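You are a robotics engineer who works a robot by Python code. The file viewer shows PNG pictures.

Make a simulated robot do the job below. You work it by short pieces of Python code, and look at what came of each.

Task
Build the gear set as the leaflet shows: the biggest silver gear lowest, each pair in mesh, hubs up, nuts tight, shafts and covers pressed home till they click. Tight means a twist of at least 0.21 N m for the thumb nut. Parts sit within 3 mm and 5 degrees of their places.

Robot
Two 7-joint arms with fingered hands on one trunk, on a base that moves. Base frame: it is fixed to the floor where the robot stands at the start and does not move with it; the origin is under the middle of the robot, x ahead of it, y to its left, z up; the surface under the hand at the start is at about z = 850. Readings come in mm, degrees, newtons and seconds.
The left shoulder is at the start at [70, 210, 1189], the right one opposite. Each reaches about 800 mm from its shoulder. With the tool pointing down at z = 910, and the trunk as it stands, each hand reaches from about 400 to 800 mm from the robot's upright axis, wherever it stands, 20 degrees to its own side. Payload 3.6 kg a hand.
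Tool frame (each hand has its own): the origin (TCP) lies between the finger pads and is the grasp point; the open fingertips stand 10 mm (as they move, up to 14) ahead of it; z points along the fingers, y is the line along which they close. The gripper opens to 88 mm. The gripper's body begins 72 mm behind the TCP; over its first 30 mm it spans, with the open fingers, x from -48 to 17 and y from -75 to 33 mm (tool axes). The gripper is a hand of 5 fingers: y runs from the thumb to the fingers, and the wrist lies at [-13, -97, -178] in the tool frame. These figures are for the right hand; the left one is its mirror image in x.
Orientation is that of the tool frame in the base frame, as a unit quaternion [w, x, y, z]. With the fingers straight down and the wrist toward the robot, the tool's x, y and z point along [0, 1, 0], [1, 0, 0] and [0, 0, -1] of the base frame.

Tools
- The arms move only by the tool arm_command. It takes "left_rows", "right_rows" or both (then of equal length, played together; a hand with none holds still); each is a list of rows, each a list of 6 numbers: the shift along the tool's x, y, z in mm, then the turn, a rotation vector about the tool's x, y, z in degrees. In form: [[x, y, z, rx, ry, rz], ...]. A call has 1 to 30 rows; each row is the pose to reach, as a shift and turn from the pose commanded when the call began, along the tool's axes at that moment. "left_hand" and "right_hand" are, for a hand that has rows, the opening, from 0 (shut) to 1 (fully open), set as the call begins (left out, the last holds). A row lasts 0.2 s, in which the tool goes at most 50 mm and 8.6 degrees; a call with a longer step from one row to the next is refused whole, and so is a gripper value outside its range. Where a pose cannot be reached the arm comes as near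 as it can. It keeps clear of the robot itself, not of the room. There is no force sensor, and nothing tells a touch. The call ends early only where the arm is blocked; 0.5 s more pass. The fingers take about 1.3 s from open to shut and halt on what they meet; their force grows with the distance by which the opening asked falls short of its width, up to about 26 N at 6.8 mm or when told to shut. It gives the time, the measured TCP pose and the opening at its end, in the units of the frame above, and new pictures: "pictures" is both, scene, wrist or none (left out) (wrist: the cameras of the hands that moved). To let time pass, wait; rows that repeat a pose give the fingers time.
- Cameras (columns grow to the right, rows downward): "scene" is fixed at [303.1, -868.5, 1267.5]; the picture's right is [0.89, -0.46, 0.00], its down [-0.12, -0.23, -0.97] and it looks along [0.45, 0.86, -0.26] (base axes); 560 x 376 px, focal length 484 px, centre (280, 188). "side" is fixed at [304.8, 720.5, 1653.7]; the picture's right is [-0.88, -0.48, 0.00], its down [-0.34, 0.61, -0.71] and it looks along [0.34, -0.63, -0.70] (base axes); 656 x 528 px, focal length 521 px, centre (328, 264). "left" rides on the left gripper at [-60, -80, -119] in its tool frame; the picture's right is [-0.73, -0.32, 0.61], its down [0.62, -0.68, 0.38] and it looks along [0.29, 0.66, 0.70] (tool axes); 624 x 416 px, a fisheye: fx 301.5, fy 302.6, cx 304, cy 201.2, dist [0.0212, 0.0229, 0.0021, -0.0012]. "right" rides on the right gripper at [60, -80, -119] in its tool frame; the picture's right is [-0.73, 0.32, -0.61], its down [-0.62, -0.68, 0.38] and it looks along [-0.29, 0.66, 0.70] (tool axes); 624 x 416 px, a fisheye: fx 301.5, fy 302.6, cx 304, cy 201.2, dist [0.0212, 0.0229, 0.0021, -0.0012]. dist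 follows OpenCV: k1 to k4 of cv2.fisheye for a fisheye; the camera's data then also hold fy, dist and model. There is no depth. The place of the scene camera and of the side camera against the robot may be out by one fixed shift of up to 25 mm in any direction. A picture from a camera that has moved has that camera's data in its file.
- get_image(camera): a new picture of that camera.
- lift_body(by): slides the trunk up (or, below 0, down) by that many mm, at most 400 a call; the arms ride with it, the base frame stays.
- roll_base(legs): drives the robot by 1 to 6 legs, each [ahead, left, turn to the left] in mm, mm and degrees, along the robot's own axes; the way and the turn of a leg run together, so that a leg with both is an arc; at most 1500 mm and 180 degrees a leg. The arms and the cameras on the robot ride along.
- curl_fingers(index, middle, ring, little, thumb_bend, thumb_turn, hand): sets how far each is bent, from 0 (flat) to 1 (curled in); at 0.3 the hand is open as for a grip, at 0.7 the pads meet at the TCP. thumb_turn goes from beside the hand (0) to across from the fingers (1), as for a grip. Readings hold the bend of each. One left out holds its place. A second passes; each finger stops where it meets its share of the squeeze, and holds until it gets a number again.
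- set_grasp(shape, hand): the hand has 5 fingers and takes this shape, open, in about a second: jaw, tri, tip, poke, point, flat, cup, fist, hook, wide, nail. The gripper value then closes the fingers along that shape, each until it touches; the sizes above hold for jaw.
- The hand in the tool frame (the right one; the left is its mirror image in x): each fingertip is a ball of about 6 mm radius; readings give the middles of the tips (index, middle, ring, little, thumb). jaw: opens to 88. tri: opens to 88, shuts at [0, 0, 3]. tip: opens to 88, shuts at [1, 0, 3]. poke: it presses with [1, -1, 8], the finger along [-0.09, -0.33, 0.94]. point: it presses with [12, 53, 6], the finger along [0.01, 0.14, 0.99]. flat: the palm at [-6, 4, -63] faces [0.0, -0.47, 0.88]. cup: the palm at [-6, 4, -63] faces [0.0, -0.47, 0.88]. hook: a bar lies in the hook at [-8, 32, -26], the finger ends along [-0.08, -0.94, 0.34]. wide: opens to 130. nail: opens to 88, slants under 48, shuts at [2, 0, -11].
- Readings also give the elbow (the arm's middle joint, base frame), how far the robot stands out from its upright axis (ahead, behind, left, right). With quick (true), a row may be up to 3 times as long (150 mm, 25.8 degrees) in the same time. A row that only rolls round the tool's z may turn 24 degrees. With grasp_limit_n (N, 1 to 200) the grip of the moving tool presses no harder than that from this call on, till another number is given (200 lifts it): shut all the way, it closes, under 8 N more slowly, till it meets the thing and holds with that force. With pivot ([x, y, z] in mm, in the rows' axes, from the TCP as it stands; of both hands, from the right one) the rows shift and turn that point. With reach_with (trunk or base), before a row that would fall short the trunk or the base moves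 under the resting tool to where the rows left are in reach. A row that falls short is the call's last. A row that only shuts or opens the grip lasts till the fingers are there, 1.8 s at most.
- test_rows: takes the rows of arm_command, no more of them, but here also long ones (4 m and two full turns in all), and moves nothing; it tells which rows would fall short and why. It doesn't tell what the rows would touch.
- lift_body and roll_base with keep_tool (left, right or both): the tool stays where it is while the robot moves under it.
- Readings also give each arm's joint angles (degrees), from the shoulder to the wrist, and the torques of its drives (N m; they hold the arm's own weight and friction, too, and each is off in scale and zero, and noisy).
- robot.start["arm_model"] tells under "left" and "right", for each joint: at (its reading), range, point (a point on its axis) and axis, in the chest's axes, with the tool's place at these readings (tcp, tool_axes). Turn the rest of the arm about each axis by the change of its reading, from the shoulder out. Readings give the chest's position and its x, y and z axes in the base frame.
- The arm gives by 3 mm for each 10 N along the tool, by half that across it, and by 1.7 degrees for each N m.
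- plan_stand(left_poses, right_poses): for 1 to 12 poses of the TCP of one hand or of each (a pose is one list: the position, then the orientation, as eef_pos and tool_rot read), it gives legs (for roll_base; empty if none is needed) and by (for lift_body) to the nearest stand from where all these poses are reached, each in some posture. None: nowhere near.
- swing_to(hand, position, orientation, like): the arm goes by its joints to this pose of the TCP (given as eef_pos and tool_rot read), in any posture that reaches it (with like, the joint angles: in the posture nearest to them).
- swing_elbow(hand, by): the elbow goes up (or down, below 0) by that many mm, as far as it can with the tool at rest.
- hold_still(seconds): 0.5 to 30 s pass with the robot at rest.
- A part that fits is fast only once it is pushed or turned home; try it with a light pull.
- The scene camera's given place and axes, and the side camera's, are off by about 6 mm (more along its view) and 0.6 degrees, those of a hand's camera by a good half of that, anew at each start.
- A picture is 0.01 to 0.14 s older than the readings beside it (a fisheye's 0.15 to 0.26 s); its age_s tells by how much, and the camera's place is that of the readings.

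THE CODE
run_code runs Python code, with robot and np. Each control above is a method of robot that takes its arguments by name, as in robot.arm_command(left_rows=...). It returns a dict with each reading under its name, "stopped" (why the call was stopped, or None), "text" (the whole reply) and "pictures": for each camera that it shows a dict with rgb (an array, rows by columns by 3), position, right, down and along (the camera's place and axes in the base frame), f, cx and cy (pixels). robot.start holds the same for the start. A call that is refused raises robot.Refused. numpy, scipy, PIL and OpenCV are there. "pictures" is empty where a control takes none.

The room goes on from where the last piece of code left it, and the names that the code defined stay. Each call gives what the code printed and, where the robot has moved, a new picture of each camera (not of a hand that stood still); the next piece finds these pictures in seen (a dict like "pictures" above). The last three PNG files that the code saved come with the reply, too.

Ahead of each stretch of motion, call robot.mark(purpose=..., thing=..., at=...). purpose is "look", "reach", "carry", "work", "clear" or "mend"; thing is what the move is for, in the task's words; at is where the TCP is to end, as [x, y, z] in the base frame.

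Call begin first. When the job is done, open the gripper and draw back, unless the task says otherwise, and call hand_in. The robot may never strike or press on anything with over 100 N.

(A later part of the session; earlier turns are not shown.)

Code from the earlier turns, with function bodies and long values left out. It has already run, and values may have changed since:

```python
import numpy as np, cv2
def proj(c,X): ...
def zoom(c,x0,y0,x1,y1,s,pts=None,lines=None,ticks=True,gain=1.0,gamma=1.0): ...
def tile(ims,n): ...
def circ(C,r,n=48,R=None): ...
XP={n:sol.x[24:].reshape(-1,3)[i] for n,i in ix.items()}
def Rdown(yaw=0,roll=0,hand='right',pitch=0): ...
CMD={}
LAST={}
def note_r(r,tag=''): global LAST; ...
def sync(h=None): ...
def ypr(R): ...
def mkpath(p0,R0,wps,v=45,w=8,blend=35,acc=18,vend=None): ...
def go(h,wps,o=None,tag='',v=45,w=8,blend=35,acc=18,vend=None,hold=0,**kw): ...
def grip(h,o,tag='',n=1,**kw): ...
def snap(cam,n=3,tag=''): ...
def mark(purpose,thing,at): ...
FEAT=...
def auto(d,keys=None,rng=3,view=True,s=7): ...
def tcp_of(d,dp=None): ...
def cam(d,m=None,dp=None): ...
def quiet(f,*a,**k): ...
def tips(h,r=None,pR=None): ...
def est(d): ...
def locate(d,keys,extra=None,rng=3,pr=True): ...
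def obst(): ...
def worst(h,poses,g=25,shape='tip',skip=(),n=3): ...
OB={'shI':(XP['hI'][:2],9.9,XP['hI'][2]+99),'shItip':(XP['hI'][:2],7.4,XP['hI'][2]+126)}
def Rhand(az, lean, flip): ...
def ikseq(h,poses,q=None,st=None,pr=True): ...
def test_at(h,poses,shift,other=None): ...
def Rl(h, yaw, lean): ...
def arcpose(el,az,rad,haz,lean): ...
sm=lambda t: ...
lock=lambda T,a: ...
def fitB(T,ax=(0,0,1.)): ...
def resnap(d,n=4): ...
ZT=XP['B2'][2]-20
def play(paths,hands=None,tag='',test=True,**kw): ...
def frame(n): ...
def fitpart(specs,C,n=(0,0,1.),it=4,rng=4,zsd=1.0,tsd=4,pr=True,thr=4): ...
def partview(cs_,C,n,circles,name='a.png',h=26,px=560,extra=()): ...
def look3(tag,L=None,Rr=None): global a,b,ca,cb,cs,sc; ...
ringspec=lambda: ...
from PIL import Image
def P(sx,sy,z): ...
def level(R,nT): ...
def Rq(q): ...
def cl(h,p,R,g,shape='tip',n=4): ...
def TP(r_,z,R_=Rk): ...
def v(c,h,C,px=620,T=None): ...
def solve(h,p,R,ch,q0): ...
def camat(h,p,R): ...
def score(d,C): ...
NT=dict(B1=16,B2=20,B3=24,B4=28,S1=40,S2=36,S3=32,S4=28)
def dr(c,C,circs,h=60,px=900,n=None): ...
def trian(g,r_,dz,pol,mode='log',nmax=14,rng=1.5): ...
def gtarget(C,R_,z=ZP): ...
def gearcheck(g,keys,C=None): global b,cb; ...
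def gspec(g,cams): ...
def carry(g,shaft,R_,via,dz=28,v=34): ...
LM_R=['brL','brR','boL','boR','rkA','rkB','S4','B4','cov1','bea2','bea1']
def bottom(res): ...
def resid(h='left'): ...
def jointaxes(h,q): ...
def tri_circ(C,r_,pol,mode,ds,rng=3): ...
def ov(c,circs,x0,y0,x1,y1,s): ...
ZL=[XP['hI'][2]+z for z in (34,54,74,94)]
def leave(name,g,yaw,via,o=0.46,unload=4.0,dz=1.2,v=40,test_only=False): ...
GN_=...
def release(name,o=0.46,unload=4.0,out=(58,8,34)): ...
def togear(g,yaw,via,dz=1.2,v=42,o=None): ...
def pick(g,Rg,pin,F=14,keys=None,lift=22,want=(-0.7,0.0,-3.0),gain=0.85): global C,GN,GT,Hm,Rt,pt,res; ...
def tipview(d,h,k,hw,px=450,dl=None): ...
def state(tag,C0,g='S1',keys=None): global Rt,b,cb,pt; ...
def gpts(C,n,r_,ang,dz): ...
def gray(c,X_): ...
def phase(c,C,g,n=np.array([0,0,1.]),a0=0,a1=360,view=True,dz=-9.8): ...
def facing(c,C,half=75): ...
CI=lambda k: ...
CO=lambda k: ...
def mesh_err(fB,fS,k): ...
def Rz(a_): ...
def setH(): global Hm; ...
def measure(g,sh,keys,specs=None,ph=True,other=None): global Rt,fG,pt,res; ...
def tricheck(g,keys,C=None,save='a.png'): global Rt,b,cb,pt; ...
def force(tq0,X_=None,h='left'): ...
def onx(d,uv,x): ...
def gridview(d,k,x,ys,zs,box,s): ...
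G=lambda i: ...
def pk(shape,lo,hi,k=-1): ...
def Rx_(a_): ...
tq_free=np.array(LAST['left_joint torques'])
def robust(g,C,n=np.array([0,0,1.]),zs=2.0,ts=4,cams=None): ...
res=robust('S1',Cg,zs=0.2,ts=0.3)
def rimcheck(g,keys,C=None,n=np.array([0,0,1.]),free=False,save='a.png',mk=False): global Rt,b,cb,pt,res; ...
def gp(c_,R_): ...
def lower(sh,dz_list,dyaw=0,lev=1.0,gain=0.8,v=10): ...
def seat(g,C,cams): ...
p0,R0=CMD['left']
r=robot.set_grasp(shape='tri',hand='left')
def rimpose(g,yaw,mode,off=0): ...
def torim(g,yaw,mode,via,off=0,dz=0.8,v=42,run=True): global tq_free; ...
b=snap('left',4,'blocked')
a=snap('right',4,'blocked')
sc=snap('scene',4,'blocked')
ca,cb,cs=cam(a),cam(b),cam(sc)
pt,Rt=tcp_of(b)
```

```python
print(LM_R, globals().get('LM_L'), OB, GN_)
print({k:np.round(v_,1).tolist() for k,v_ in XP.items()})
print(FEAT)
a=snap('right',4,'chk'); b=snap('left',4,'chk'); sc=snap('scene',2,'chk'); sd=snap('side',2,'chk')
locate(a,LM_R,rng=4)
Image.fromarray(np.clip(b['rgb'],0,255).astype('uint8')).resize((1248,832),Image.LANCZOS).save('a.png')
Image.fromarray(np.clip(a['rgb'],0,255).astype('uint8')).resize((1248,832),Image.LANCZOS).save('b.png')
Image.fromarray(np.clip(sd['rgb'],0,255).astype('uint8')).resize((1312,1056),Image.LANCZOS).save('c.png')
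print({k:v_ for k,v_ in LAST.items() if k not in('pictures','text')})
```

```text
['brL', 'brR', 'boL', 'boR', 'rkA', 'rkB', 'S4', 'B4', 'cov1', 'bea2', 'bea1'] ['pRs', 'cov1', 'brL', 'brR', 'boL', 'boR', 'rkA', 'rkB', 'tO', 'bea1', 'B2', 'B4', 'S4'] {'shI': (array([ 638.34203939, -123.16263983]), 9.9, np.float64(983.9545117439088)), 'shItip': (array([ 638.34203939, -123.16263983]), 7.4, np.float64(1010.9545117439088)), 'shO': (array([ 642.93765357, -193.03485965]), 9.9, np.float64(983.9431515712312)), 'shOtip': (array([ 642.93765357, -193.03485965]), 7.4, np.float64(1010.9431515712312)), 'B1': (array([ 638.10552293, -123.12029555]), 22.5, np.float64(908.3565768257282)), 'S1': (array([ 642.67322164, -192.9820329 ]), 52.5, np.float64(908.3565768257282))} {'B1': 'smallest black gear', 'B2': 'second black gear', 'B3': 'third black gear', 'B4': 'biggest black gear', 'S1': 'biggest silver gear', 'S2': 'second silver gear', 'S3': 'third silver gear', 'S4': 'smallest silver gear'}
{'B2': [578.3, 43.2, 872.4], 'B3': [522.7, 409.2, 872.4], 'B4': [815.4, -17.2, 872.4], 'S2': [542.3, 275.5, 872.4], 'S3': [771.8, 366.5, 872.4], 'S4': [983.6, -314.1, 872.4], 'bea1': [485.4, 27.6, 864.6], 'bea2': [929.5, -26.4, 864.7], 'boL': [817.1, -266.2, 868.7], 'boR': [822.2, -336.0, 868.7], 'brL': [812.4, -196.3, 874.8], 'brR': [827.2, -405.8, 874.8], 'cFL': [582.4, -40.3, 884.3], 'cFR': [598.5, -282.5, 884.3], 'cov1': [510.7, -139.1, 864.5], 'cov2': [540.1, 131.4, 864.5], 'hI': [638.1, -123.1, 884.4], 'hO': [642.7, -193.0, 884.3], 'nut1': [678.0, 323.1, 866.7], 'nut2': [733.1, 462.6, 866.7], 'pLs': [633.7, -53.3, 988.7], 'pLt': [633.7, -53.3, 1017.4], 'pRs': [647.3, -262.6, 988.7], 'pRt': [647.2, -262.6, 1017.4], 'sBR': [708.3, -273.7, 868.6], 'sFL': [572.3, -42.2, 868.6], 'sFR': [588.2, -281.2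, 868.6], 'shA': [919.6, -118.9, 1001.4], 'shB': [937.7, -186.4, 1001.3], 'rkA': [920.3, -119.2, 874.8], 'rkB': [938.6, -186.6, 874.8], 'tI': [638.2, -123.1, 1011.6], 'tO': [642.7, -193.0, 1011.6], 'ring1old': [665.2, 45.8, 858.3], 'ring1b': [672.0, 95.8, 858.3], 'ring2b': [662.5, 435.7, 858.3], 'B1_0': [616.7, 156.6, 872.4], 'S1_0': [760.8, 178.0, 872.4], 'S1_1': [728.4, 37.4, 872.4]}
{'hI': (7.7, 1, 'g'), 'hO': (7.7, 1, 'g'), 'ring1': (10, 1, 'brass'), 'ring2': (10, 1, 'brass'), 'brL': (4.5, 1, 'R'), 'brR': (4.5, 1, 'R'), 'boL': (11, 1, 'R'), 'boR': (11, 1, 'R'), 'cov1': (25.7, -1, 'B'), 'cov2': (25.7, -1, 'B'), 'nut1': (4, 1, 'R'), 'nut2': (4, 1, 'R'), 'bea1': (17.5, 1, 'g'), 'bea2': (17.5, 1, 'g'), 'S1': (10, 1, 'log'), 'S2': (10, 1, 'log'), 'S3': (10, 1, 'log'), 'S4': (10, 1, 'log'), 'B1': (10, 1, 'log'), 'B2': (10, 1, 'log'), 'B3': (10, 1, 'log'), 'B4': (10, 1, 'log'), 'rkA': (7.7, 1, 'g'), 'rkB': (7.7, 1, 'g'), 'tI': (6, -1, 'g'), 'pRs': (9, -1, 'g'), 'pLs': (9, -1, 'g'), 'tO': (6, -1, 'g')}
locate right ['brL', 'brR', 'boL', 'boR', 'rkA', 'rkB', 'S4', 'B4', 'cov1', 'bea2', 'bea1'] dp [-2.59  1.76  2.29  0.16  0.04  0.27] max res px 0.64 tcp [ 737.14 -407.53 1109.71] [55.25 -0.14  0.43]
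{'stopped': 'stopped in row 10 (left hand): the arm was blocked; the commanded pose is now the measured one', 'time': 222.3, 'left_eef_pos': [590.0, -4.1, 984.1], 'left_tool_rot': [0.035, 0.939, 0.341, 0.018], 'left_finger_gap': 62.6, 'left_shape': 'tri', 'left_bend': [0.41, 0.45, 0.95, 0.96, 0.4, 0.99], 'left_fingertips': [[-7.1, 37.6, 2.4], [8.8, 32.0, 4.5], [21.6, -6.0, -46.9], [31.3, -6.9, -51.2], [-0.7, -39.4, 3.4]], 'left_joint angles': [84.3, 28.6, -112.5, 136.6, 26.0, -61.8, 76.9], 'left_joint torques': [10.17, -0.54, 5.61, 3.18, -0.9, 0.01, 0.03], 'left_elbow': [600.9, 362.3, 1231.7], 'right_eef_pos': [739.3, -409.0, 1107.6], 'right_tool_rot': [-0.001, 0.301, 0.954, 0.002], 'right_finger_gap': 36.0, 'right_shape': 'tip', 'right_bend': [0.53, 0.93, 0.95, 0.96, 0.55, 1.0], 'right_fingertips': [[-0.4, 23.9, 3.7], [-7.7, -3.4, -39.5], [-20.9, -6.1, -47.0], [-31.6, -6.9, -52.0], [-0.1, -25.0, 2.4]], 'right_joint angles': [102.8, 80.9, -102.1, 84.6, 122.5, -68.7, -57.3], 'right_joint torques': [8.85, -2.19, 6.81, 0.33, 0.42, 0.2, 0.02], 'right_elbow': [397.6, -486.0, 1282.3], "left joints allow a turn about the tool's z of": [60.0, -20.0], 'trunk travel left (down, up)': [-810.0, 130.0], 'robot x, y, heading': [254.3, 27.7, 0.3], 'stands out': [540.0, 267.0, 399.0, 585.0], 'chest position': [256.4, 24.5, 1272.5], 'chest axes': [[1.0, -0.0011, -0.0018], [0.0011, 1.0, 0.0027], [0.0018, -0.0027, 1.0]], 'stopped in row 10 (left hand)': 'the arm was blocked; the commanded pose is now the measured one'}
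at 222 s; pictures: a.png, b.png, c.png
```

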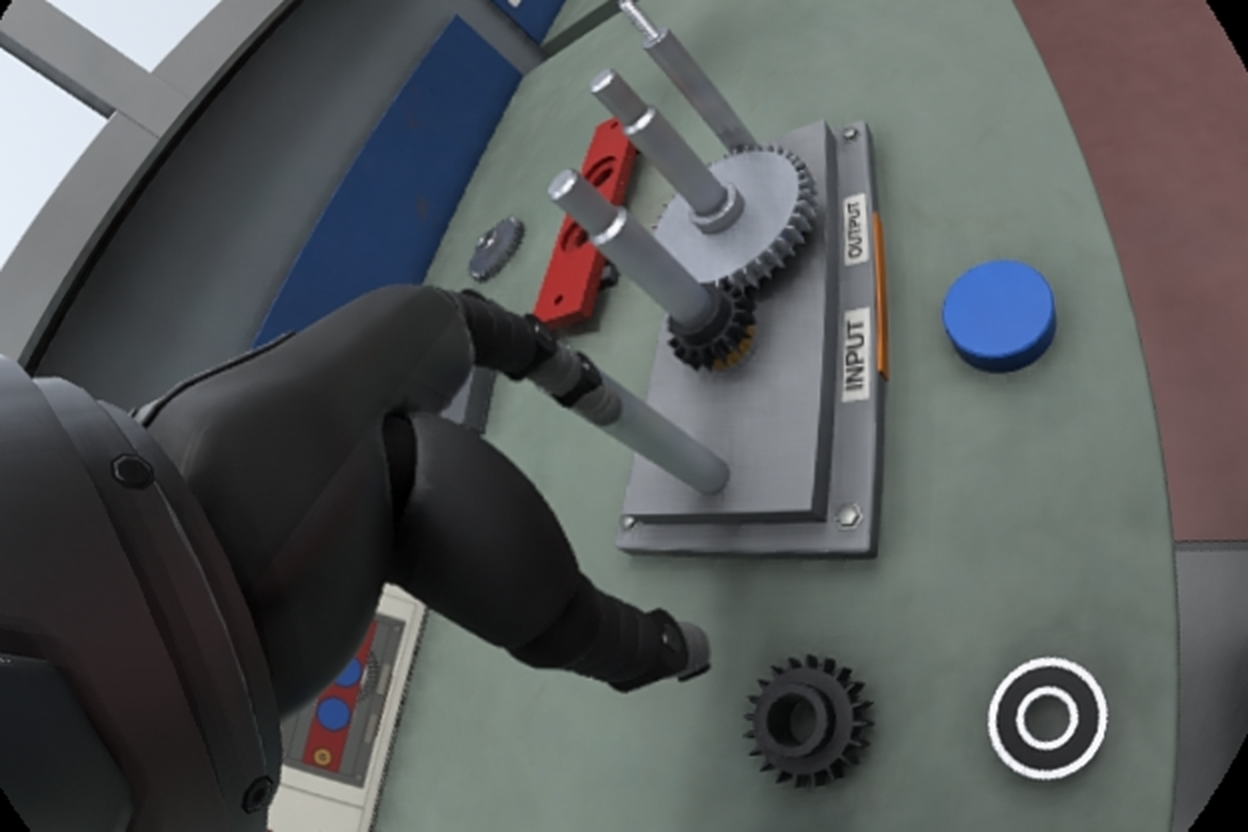

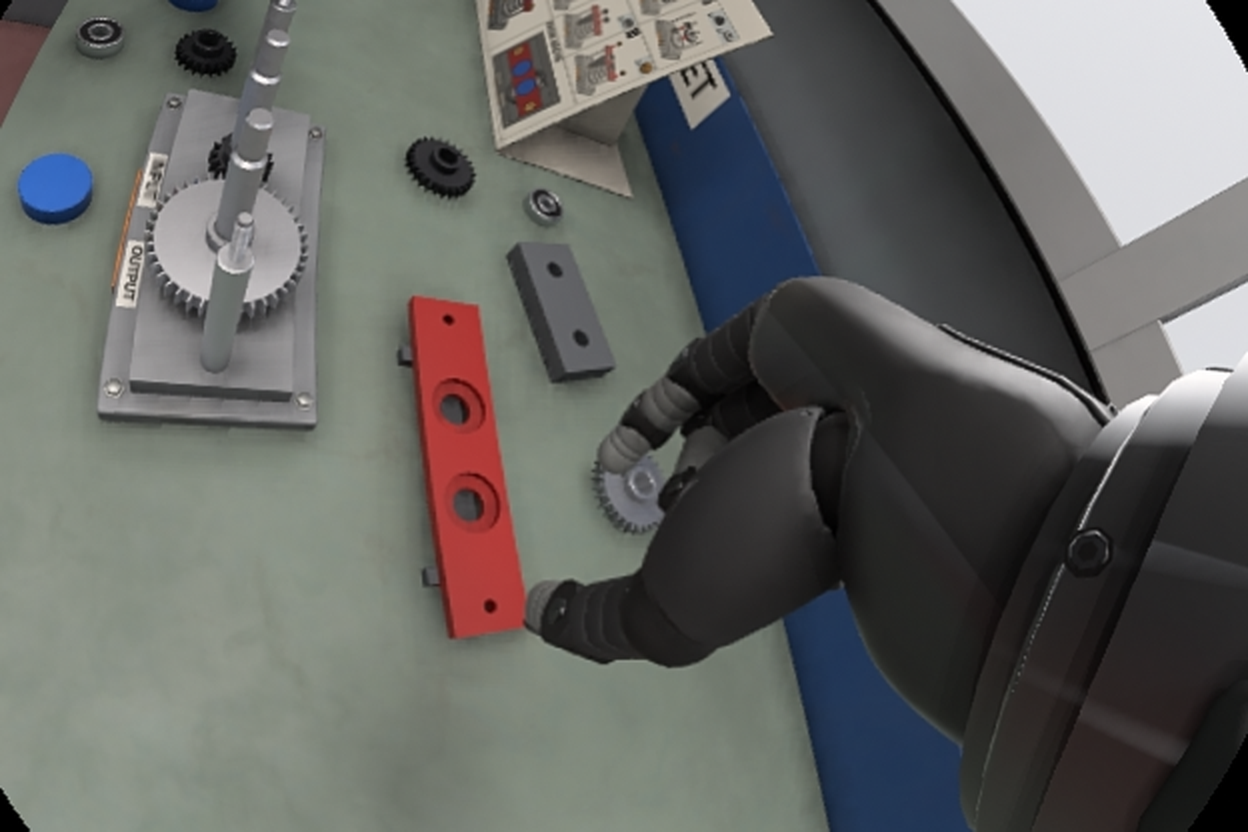

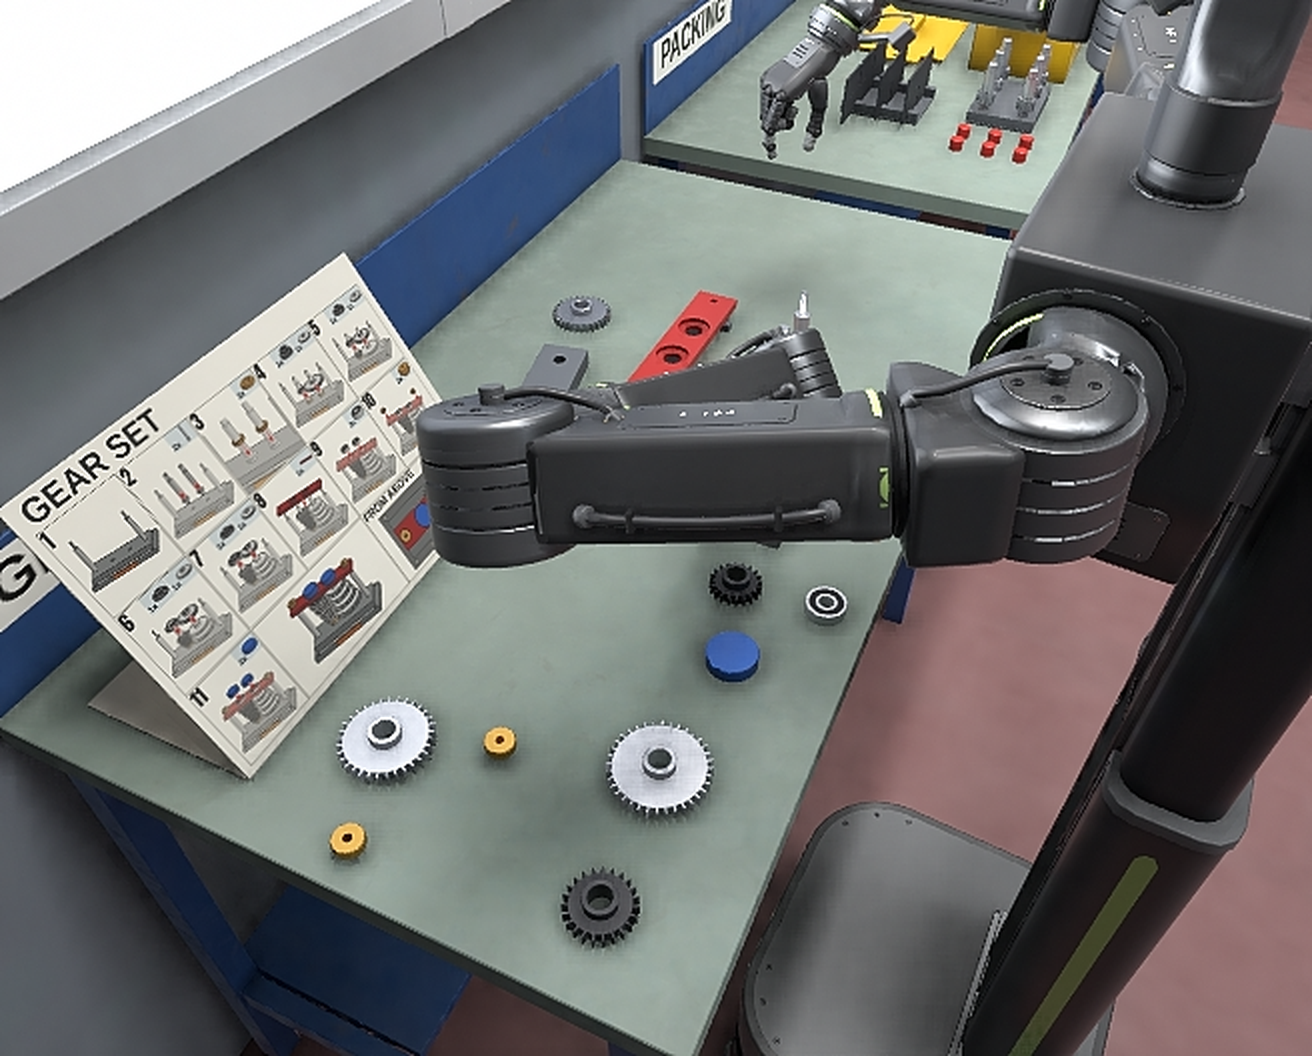

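```python
def guard(h,path,g,shape,lim=8,skip=(),start=0):
    w=worst(h,path[start:],g,shape,skip=skip,n=4); print('clear',w)
    if w and w[0][1]<lim: raise RuntimeError('clearance too small: %s'%(w[0],))
print(worst('left',[CMD['left']],37,'tri'))
print(CMD['left'][0], ypr(CMD['left'][1]))
locate(b,['pRs','cov1','brL','boR','tO','tI','bea1','B2','S4'],rng=5)
p,Rg,o=rimpose('B2',-50,'RR',0); print(p,o,ypr(Rg))
p0,R0=CMD['left']
path=mkpath(p0,R0,[(p0+[-14,22,-4],R0),(p+[0,0,50],Rg),(p+[0,0,16.8],Rg)],v=42,acc=9,blend=25)
print(len(path))
for P_,R_ in path: print(P_.round(),cl('left',P_,R_,o*44+6,'tri',3))
ikseq('left',path[::2]);
```

```text
[('postL', np.float64(8.1), 0, [7.0, 45.0, -8.0]), ('studL', np.float64(11.6), 0, [7.0, 45.0, -8.0]), ('shI', np.float64(68.9), 0, [-7.0, 45.0, -8.0])]
[590.   -4.1 984.1] [-50.10510912   3.30779833  -3.06552673]
locate left ['cov1', 'brL', 'tO', 'tI', 'bea1', 'B2'] dp [-3.86  2.02  4.04 -0.39 -0.15 -0.05] max res px 0.65 tcp [585.79  -2.77 988.35] [-50.08   3.34  -3.4 ]
[578.19221646  43.0590497  860.9       ] 0.6840909090909091 [-50.          -0.64276846   0.76602837]
7
[586.   3. 983.] [('postL', 16.1, [7.0, 44.0, -8.0]), ('studL', 20.7, [7.0, 44.0, -8.0]), ('shI', 77.5, [-7.0, 44.0, -8.0])]
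[578.  15. 978.] [('postL', 29.5, [-7.0, 44.0, -8.0]), ('studL', 34.8, [-7.0, 44.0, -8.0]), ('plate', 90.1, [-7.0, 36.0, 3.0])]
[577.  26. 958.] [('postL', 37.9, [-7.0, 44.0, -8.0]), ('studL', 43.2, [-7.0, 44.0, -8.0]), ('plate', 73.2, [-7.0, 36.0, 3.0])]
[578.  37. 927.] [('postL', 46.1, [-7.0, 44.0, -8.0]), ('studL', 51.4, [-7.0, 44.0, -8.0]), ('plate', 52.9, [-7.0, 36.0, 3.0])]
[578.  43. 903.] [('table', 40.3, [-7.0, 36.0, 3.0]), ('foot', 42.0, [-7.0, 36.0, 3.0]), ('plate', 43.0, [-7.0, 44.0, -8.0])]
[578.  43. 886.] [('table', 23.7, [-7.0, 36.0, 3.0]), ('foot', 32.4, [-7.0, 40.0, -2.0]), ('plate', 37.2, [-7.0, 44.0, -8.0])]
[578.  43. 878.] [('table', 15.4, [-7.0, 36.0, 3.0]), ('foot', 27.8, [-7.0, 44.0, -8.0]), ('plate', 36.3, [-7.0, 44.0, -8.0])]
    [586.   3. 983.] [  84.   30. -113.  137.   25.  -61.   77.] err 0.0 margin 7.0 elbow [ 600.  366. 1232.] wrist [ 523.   95. 1153.]
    [577.  26. 958.] [  81.   34. -117.  138.   21.  -60.   76.] err 0.0 margin 6.0 elbow [ 588.  384. 1220.] wrist [ 518.  114. 1131.]
    [578.  43. 903.] [  77.   34. -121.  131.   18.  -55.   74.] err 0.0 margin 13.0 elbow [ 581.  387. 1196.] wrist [ 528.  123. 1082.]
    [578.  43. 878.] [  73.   33. -122.  127.   14.  -53.   75.] err 0.0 margin 17.0 elbow [ 577.  384. 1180.] wrist [ 528.  123. 1057.]
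at 222 s; pictures: none, as the robot has not moved
```

```python
guard('left',path,o*44+6,'tri',10)
mark('reach',GN_['B2'],p)
play({'left':path},{'left':o},'to B2'); tq_free=np.array(LAST['left_joint torques'])
print({k:LAST[k] for k in ['chest position','chest axes','robot x, y, heading','left_fingertips','left_eef_pos','right_eef_pos']})
a=snap('right',4,'chk'); locate(a,LM_R,rng=4)
KB2=['cov1','bea1','cov2','pRs','tO','tI','pLs']
im=rimcheck('B2',KB2)
Image.fromarray(np.clip(b['rgb'],0,255).astype('uint8')).resize((1248,832),Image.LANCZOS).save('b.png')
```

```text
clear [('table', np.float64(15.4), 6, [-7.0, 36.0, 3.0]), ('postL', np.float64(16.1), 0, [7.0, 44.0, -8.0]), ('studL', np.float64(20.7), 0, [7.0, 44.0, -8.0]), ('foot', np.float64(27.8), 6, [-7.0, 44.0, -8.0])]
left t=224.7 pos [575.3  44.7 880.7] ypr [-49.26  -2.17   1.88] gap 62.3 | meas-cmd [-2.9  1.6  3. ] rot [1.14 1.51 0.75]
   q [73.3, 33.0, -121.6, 128.0, 16.3, -54.5, 74.5] tq [8.79, -0.81, 4.86, 3.1, -0.4, 0.08, 0.03] stopped None
   meas-true [ 14.8 -52.3 105.7]
{'chest position': [257.4, 26.2, 1275.2], 'chest axes': [[1.0, -0.0015, -0.0023], [0.0015, 1.0, 0.0013], [0.0023, -0.0013, 1.0]], 'robot x, y, heading': [254.3, 27.6, 0.3], 'left_fingertips': [[-7.0, 36.0, 3.2], [8.3, 36.0, 4.0], [21.6, -6.0, -46.9], [31.3, -6.9, -51.2], [0.5, -36.8, 2.9]], 'left_eef_pos': [575.3, 44.7, 880.7], 'right_eef_pos': [737.8, -408.4, 1110.3]}
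locate right ['brL', 'brR', 'boL', 'boR', 'rkA', 'rkB', 'S4', 'B4', 'cov1', 'bea2', 'bea1'] dp [-0.13 -0.12  0.59  0.03  0.13  0.07] max res px 0.46 tcp [ 738.25 -408.69 1110.2 ] [55.04 -0.14  0.18]
locate left ['cov1', 'bea1'] dp [-0.3   0.23  0.42 -0.07  0.02  0.01] max res px 0.13 tcp [575.53  44.73 880.78] [-49.26  -2.16   1.79]
part [578.69  43.01 872.42] tilt [-0.26 -0.02] inliers [55, 34, 18, 44] bias [-0.02  0.54 -1.12  0.03]
in tool [1.34 3.76 8.18] n [-0.2 -0.2] | tips (r,x,h over bottom) [(33.5, -7.9, 23.4), (33.1, 7.4, 22.4), (21.9, 20.6, 75.3), (31.4, 30.3, 79.5), (40.3, -1.3, 27.3)] gap 62.3 vis-cmd [-2.7  1.7  3.1]
at 225 s; pictures: scene, left, side, a.png, b.png
```

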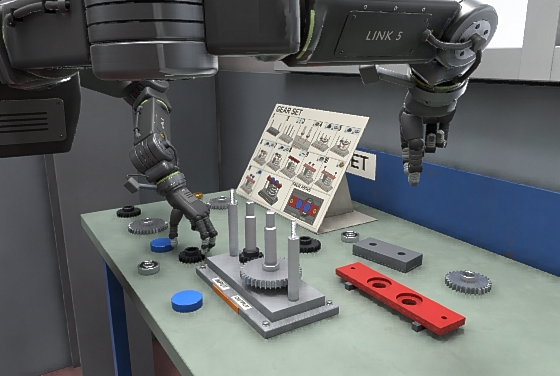

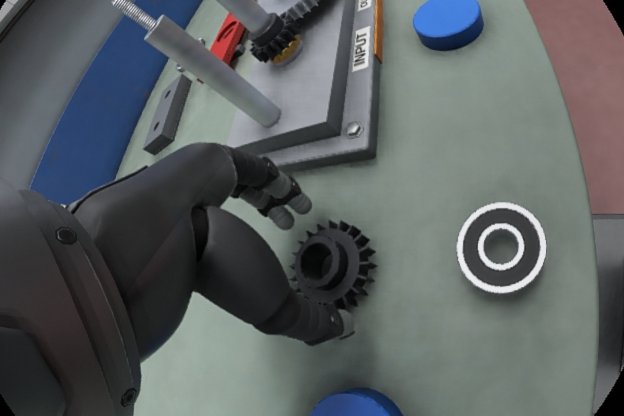

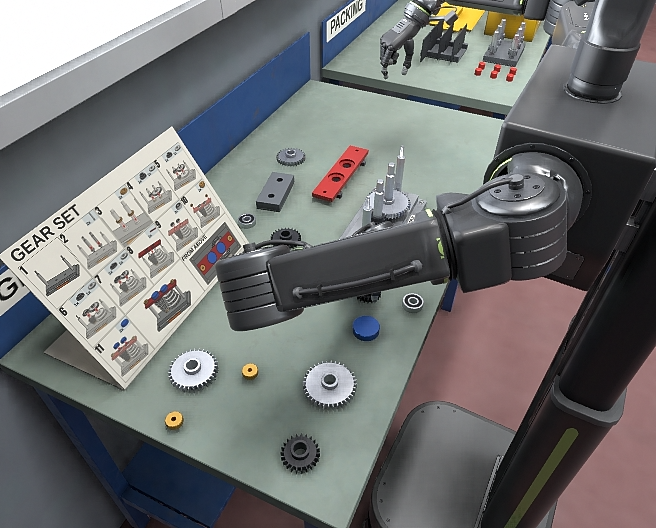

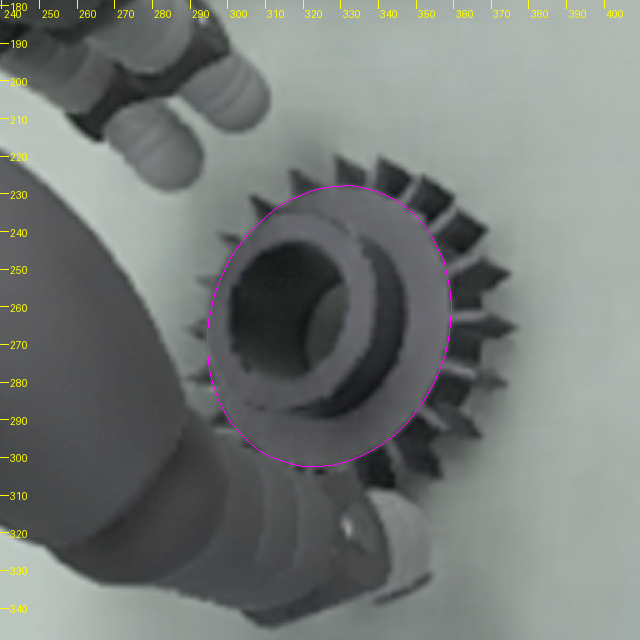

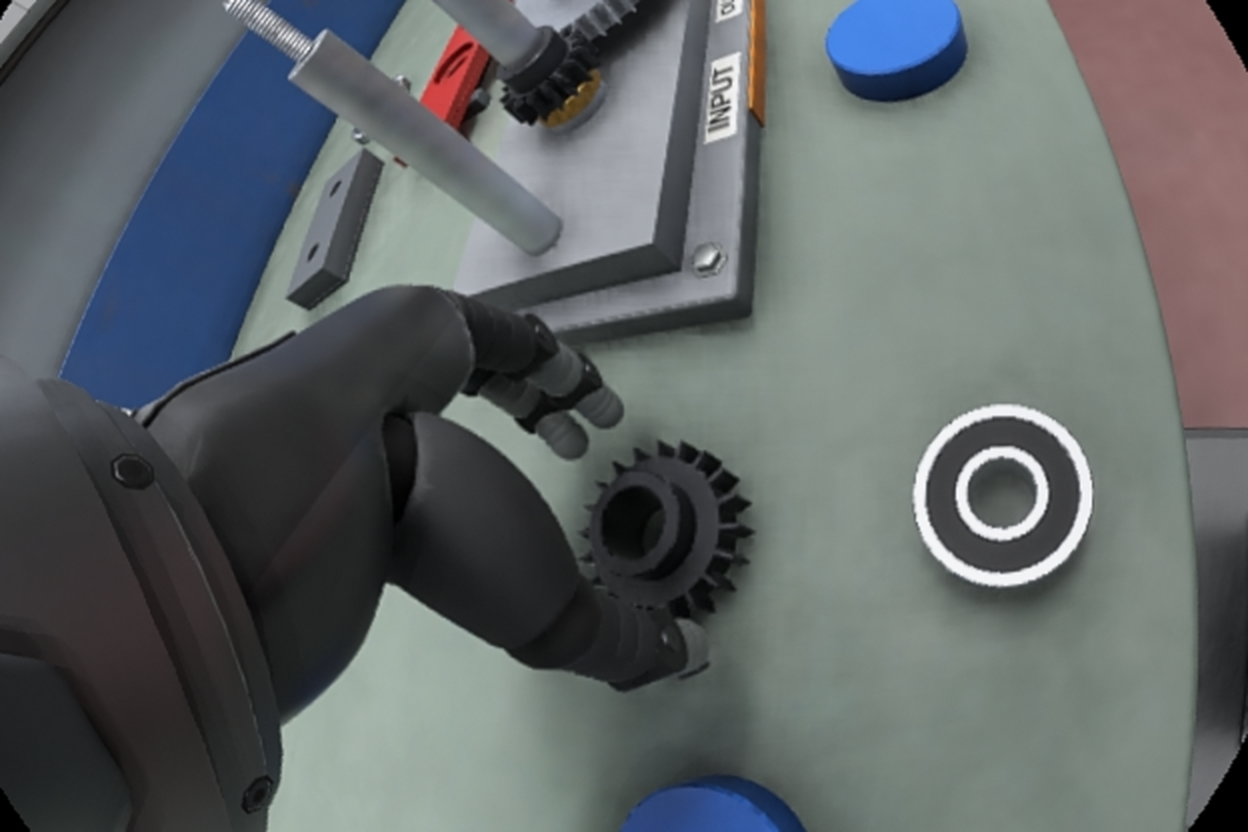

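```python
XP['B2']=np.r_[res[0][:2],872.4]
sync('left'); est(b)
def pick(g,yaw,mode,off=0,dz=0.6,N=20,lift=11):
    global tq_free
    p,Rg,o=rimpose(g,yaw,mode,off); p=p+[0,0,dz]
    go('left',[(p+[0,0,8],Rg),(p,Rg)],None,'down',v=10,acc=5,blend=3,hold=1)
    print('resid',resid().round(1),'force',force(tq_free))
    T=tips('left')-np.r_[XP[g][:2],ZT]; print('tips r,h',[(round(float(np.hypot(*t[:2])),1),round(float(t[2]),1)) for t in T])
    return p,Rg
p,Rg=pick('B2',-50,'RR')
im=rimcheck('B2',KB2)
```

```text
left t=226.2 pos [581.   40.3 860.5] ypr [-49.87  -0.3    0.5 ] gap 62.1 | meas-cmd [ 2.5 -2.6 -1. ] rot [-0.27 -0.34  0.13]
   q [70.8, 32.3, -122.7, 124.8, 10.5, -52.4, 76.1] tq [7.65, -0.58, 3.72, 3.27, -0.15, 0.07, 0.06] stopped None
   meas-true [ 18.3 -55.7 105. ]
resid [ 2.5 -2.6 -1. ] force [ 1.2 -0.6  1.8]
tips r,h [(40.1, 4.5), (40.6, 4.7), (21.6, 55.1), (31.4, 59.4), (33.3, 5.6)]
locate left ['bea1'] dp [-0.48  1.16 -0.19 -0.   -0.01 -0.05] max res px 0.08 tcp [579.48  41.21 860.1 ] [-49.88  -0.3    0.53]
part [577.96  42.92 872.31] tilt [-1.2  0.9] inliers [45, 23, 2, 34] bias [-0.69  0.05 -0.09 -0.59]
in tool [ -0.03  -2.41 -12.19] n [-0.3 -1.5] | tips (r,x,h over bottom) [(38.9, -6.9, 3.3), (39.3, 6.6, 3.3), (21.8, 21.6, 54.7), (31.5, 31.2, 59.0), (34.5, 0.5, 6.2)] gap 62.1 vis-cmd [ 0.9 -1.7 -1.4]
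at 226 s; pictures: scene, left, side, a.png
```

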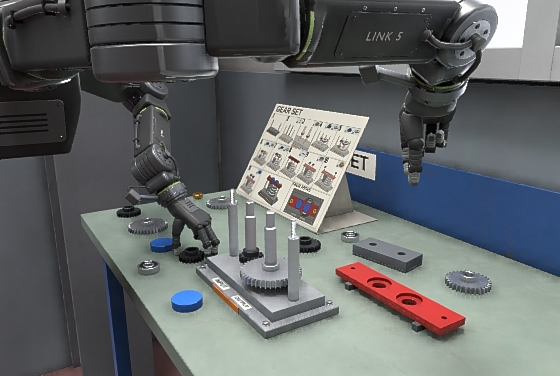

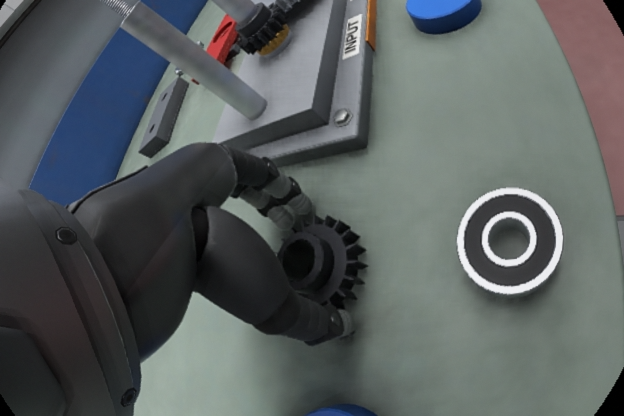

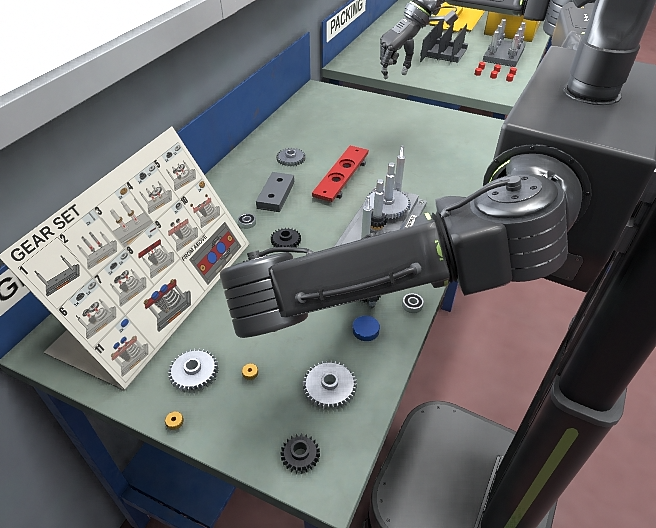

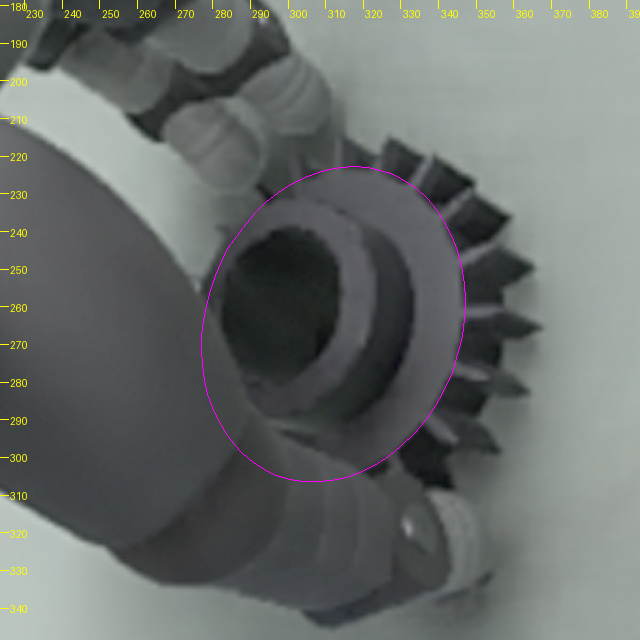

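```python
p0,R0=CMD['left']
mark('reach',GN_['B2'],p0)
play({'left':[(p0+[-0.6,0.7,0.8],R0)]},{'left':0.0},'close',grasp_limit_n=20)
print(LAST['left_finger_gap'],LAST['left_fingertips'])
if LAST['left_finger_gap']>52:
    grip('left',None,'wait')
    print(LAST['left_finger_gap'],LAST['left_fingertips'])
```

```text
left t=227.1 pos [578.7  42.4 861. ] ypr [-50.01  -0.42   0.82] gap 49.2 | meas-cmd [ 0.8 -1.2 -1.3] rot [ 0.06 -0.22 -0.02]
   q [70.9, 32.6, -122.8, 125.2, 10.7, -52.4, 76.0] tq [9.42, -0.47, 4.48, 3.83, -0.34, 0.12, 0.05] stopped None
   meas-true [ 16.6 -54.3 104.6]
49.2 [[-7.1, 29.8, 2.3], [6.8, 27.2, 3.3], [21.6, -6.0, -46.9], [31.3, -6.9, -51.2], [-0.4, -32.2, 3.0]]
at 227 s; pictures: scene, left, side
```

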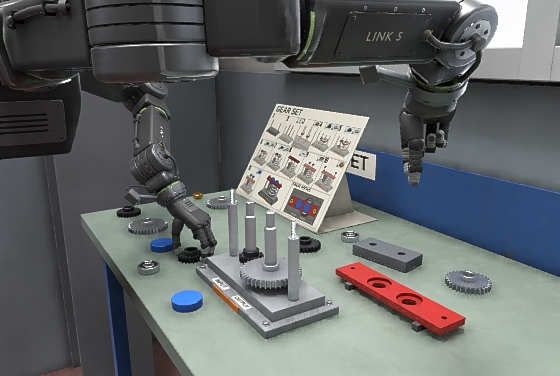

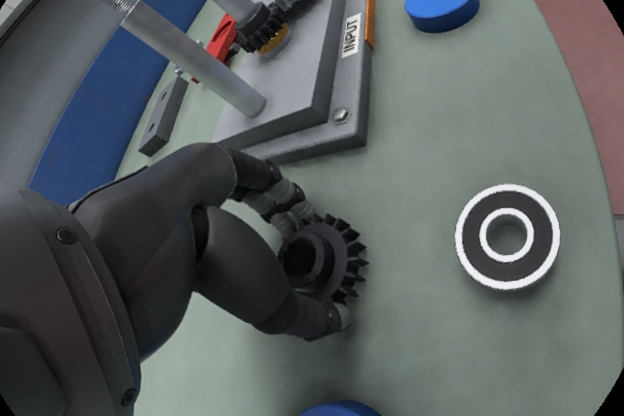

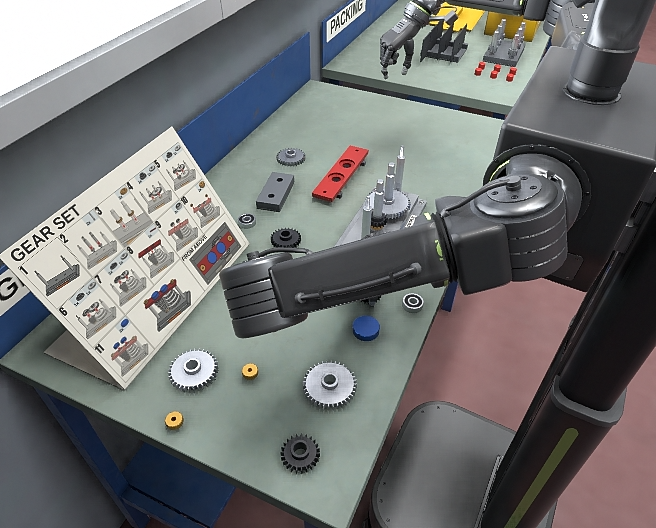

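```python
print(LAST['time'],LAST['left_eef_pos'],LAST['left_finger_gap'],CMD['left'][0])
if LAST['left_eef_pos'][2]<864 and LAST['left_finger_gap']<52:
    p0,R0=CMD['left']
    mark('carry',GN_['B2'],XP['tI']+[0,0,18])
    go('left',[(p0+[0,0,13],R0)],None,'lift',v=8,acc=4)
    im=rimcheck('B2',KB2,XP['B2']+[0,0,12],free=True)
    print('force',force(tq_free))
```

```text
227.1 [578.7, 42.4, 861.0] 49.2 [577.93236829  43.58479286 862.3       ]
left t=228.4 pos [578.   41.9 874.6] ypr [-50.01  -0.49   0.68] gap 34.0 | meas-cmd [ 0.1 -1.7 -0.7] rot [-0.09 -0.15 -0.01]
   q [72.4, 33.1, -122.2, 127.3, 12.5, -53.4, 75.4] tq [9.84, 0.05, 5.14, 3.76, -0.44, 0.09, 0.03] stopped None
   meas-true [ 15.3 -54.2 105.3]
locate left ['bea1'] dp [ 0.19  0.43 -0.09  0.   -0.01 -0.02] max res px 0.05 tcp [578.2   42.74 874.13] [-50.02  -0.46   0.72]
part [575.81  45.79 881.11] tilt [-6.09  5.62] inliers [51, 26, 28] bias [-0.37  0.05 -0.  ]
in tool [ 0.14 -3.97 -6.93] n [-1.1 -8.2] | tips (r,x,h over bottom) [(27.0, -9.4, 6.1), (28.3, 8.5, 6.1), (21.0, 21.0, 66.4), (30.8, 30.8, 71.3), (23.0, 0.3, 13.5)] gap 34.0 vis-cmd [ 0.3 -0.8 -1.2]
force [ 1.  -2.3 -4.6]
at 228 s; pictures: scene, left, side, a.png
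```

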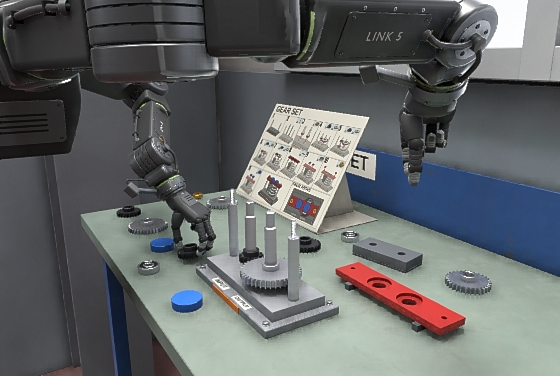

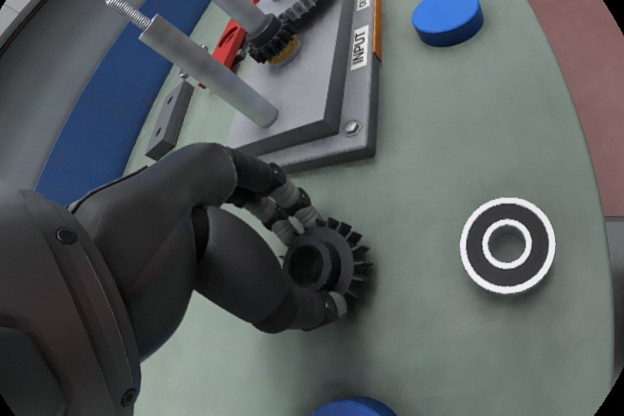

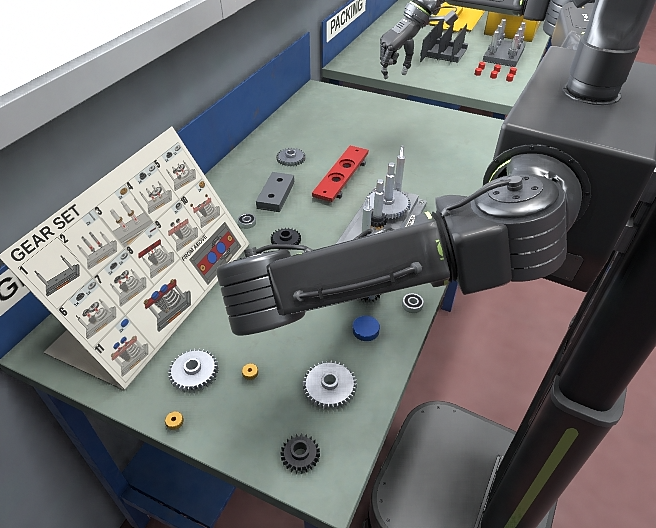

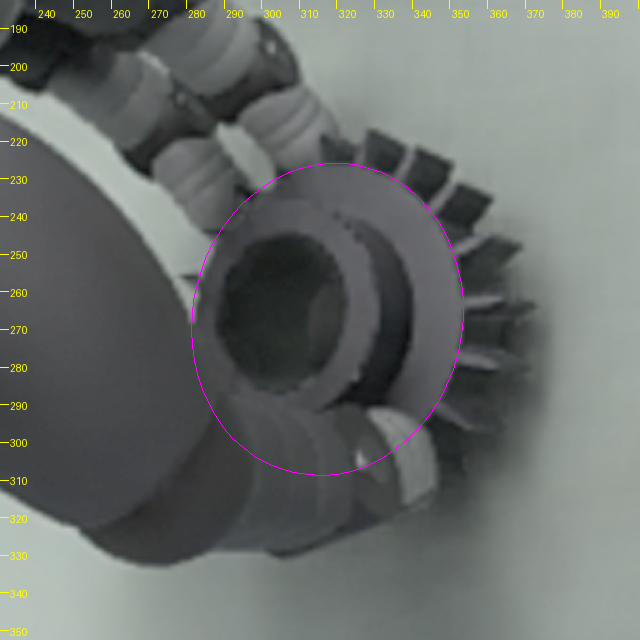

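```python
r_=robot.get_image(camera='left'); print({k:r_[k] for k in r_ if k in('time','left_finger_gap','left_fingertips','left_eef_pos')})
print(LAST['left_fingertips'])
im=rimcheck('B2',KB2,res[0],res[1],free=True,save=None)
T=tips('left',pR=(pt,Rt)); sc=snap('scene',3,'B2'); cs=cam(sc); a=snap('right',4,'B2'); locate(a,LM_R); ca=cam(a)
for t in T[[0,1,4]]:
    d_=t-res[0]; h_=d_@res[1]; print('r',np.linalg.norm(d_-h_*res[1]).round(1),'h',round(h_+20,1))
def ball(c,t,r=6):
    v_=t-np.array(c['position']); v_/=np.linalg.norm(v_); e1=np.cross(v_,[0,0,1.]); e1/=np.linalg.norm(e1); e2=np.cross(v_,e1)
    an=np.radians(np.arange(0,361,15)); return proj(c,t+r*np.cos(an)[:,None]*e1+r*np.sin(an)[:,None]*e2)
ims=[]
for c,h_ in((cb,62),(cs,22),(ca,24)):
    u=proj(c,res[0]-[0,0,10])
    ls=[ball(c,t) for t in T[[0,1,4]]]+[proj(c,gpts(res[0],res[1],r,np.arange(0,361,6),dz)) for r,dz in((15,0),(21.9,-9.8))]
    ims.append(zoom(c,int(u[0])-h_,int(u[1])-h_,int(u[0])+h_,int(u[1])+h_,310/h_,lines=ls,gamma=.55,ticks=False))
tile(ims,3).save('a.png')
```

```text
{}
[[-9.3, 21.5, 3.2], [8.6, 23.2, 2.7], [21.2, -5.6, -54.0], [31.0, -5.9, -59.1], [0.4, -26.8, 3.3]]
locate left ['bea1'] dp [ 0.19  0.43 -0.09  0.   -0.01 -0.02] max res px 0.05 tcp [578.2   42.74 874.13] [-50.02  -0.46   0.72]
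part [575.64  45.85 881.39] tilt [-6.22  5.38] inliers [53, 24, 28] bias [-0.39  0.04 -0.  ]
in tool [ 0.05 -4.13 -7.2 ] n [-1.3 -8.1] | tips (r,x,h over bottom) [(27.1, -9.3, 5.9), (28.5, 8.6, 5.8), (21.1, 21.1, 66.0), (30.9, 30.9, 70.9), (22.8, 0.4, 13.2)] gap 34.0 vis-cmd [ 0.3 -0.8 -1.2]
locate right ['brL', 'brR', 'boL', 'boR', 'rkA', 'rkB', 'S4', 'B4', 'cov1', 'bea2', 'bea1'] dp [-0.14 -0.18  0.57  0.03  0.14  0.07] max res px 0.58 tcp [ 738.33 -408.65 1110.18] [55.05 -0.15  0.18]
r 25.6 h 5.9
r 26.8 h 5.8
r 24.0 h 13.2
at 228 s; pictures: a.png
```

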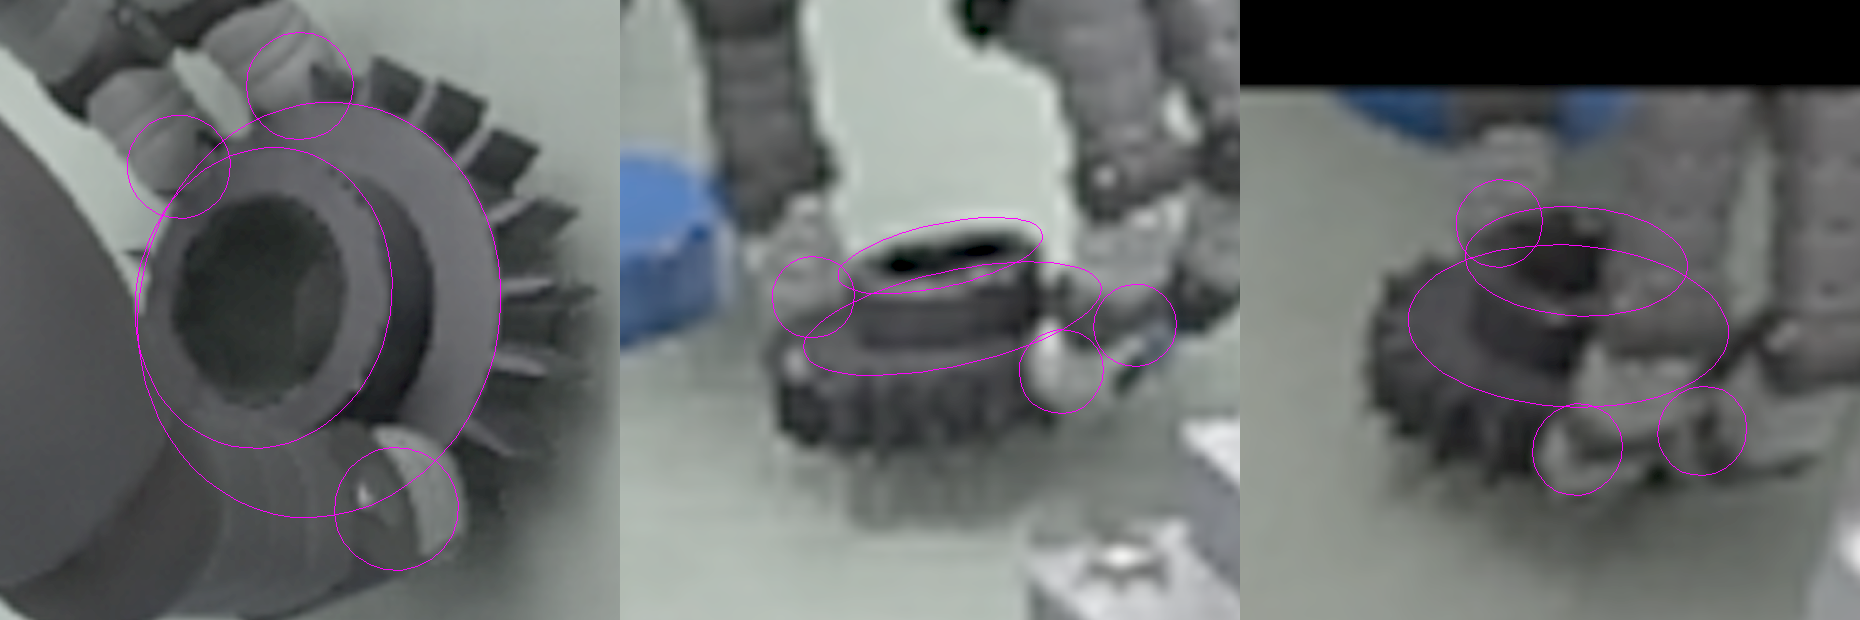

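```python
GT=Rt.T@(res[0]-pt); GN=Rt.T@res[1]; print(GT,GN)
est(b)
def overpose(sh,yaw,dz=29.5):
    R0=CMD['left'][1]; Rv=level(R0,GN); Rv=Rz(yaw-ypr(Rv)[0])@Rv
    return XP['t'+sh]+[0,0,dz]-Rv@GT,Rv
def gearclear(path,g,skip=()):
    Rr_=NT[g]*1.25+2.5; out=[]
    ob={'postL':(XP['pLs'][:2],9.3,988.7),'studL':(XP['pLs'][:2],4,1017.4),'postR':(XP['pRs'][:2],9.3,988.7),'studR':(XP['pRs'][:2],4,1017.4)}; ob.update(OB)
    dense=[(path[i][0]*(1-s)+path[i+1][0]*s,path[i][1]) for i in range(len(path)-1) for s in(0,.33,.67)]+[path[-1]]
    for k,(c_,r_,zt) in ob.items():
        if k in skip: continue
        m=1e9
        for P_,R_ in dense:
            C_=P_+R_@GT; n_=R_@GN; zb=C_[2]-20-Rr_*np.hypot(*n_[:2])
            dr=np.hypot(*(C_[:2]-c_))-Rr_-r_; dz_=zb-zt
            m=min(m,np.hypot(max(dr,0),max(dz_,0)) if max(dr,dz_)>0 else max(dr,dz_))
        out.append((k,round(float(m),1)))
    return sorted(out,key=lambda x:x[1])[:4]
pe,Re=overpose('I',-50); print(pe,ypr(Re))
p0,R0=CMD['left']
for via in ([(np.array([582,40,940.]),Re),(np.array([610,25,1046.]),Re),(pe+[0,20,14],Re),(pe,Re)],):
    path=mkpath(p0,R0,via,v=30,acc=6,blend=40)
    print(len(path),worst('left',path,25,'tri',n=5),gearclear(path,'B2'))
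    ikseq('left',path[::2]+[path[-1]]);
```

```text
[ 0.04801232 -4.13433236 -7.19572391] [-0.0209309  -0.15634966 -0.98747997]
[ 639.91202048 -125.51039985 1033.31583065] [-50.         -6.7023052   6.0918278]
16 [('studL', np.float64(17.2), 9, [-7.0, 25.0, 3.0]), ('table', np.float64(17.3), 0, [7.0, 25.0, 3.0]), ('shItip', np.float64(19.1), 14, [-7.0, 25.0, 3.0]), ('shOtip', np.float64(34.0), 15, [-7.0, 29.0, -2.0]), ('foot', np.float64(35.9), 0, [-7.0, 33.0, -8.0])] [('shItip', 10.1), ('studL', 16.9), ('shOtip', 36.6), ('shI', 37.1)]
    [579.  43. 880.] [  74.   32. -122.  127.   15.  -53.   75.] err 0.0 margin 17.0 elbow [ 581.  381. 1184.] wrist [ 530.  121. 1060.]
    [580.  41. 908.] [  80.   31. -121.  129.   26.  -55.   73.] err 0.0 margin 15.0 elbow [ 592.  375. 1211.] wrist [ 539.  113. 1093.]
    [587.  37. 957.] [  89.   30. -117.  132.   43.  -56.   69.] err 0.0 margin 12.0 elbow [ 603.  368. 1256.] wrist [ 556.  100. 1147.]
    [ 601.   30. 1010.] [  96.   30. -113.  132.   55.  -56.   65.] err 0.0 margin 12.0 elbow [ 603.  368. 1295.] wrist [ 570.   93. 1201.]
    [ 614.    4. 1044.] [ 100.   26. -108.  128.   64.  -57.   63.] err 0.0 margin 16.0 elbow [ 609.  346. 1317.] wrist [ 583.   67. 1234.]
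    [ 627.  -48. 1047.] [  99.   16. -106.  119.   67.  -58.   63.] err 0.0 margin 23.0 elbow [ 624.  295. 1316.] wrist [ 596.   15. 1237.]
    [ 638.  -97. 1047.] [  98.    7. -104.  109.   69.  -58.   61.] err 0.0 margin 23.0 elbow [ 630.  248. 1312.] wrist [ 607.  -34. 1238.]
    [ 640. -121. 1037.] [  97.    3. -105.  104.   69.  -58.   61.] err 0.0 margin 23.0 elbow [ 630.  223. 1303.] wrist [ 609.  -58. 1227.]
    [ 640. -126. 1033.] [  96.    2. -105.  103.   68.  -57.   61.] err 0.0 margin 24.0 elbow [ 630.  219. 1301.] wrist [ 609.  -63. 1224.]
at 228 s; pictures: none, as the robot has not moved
```

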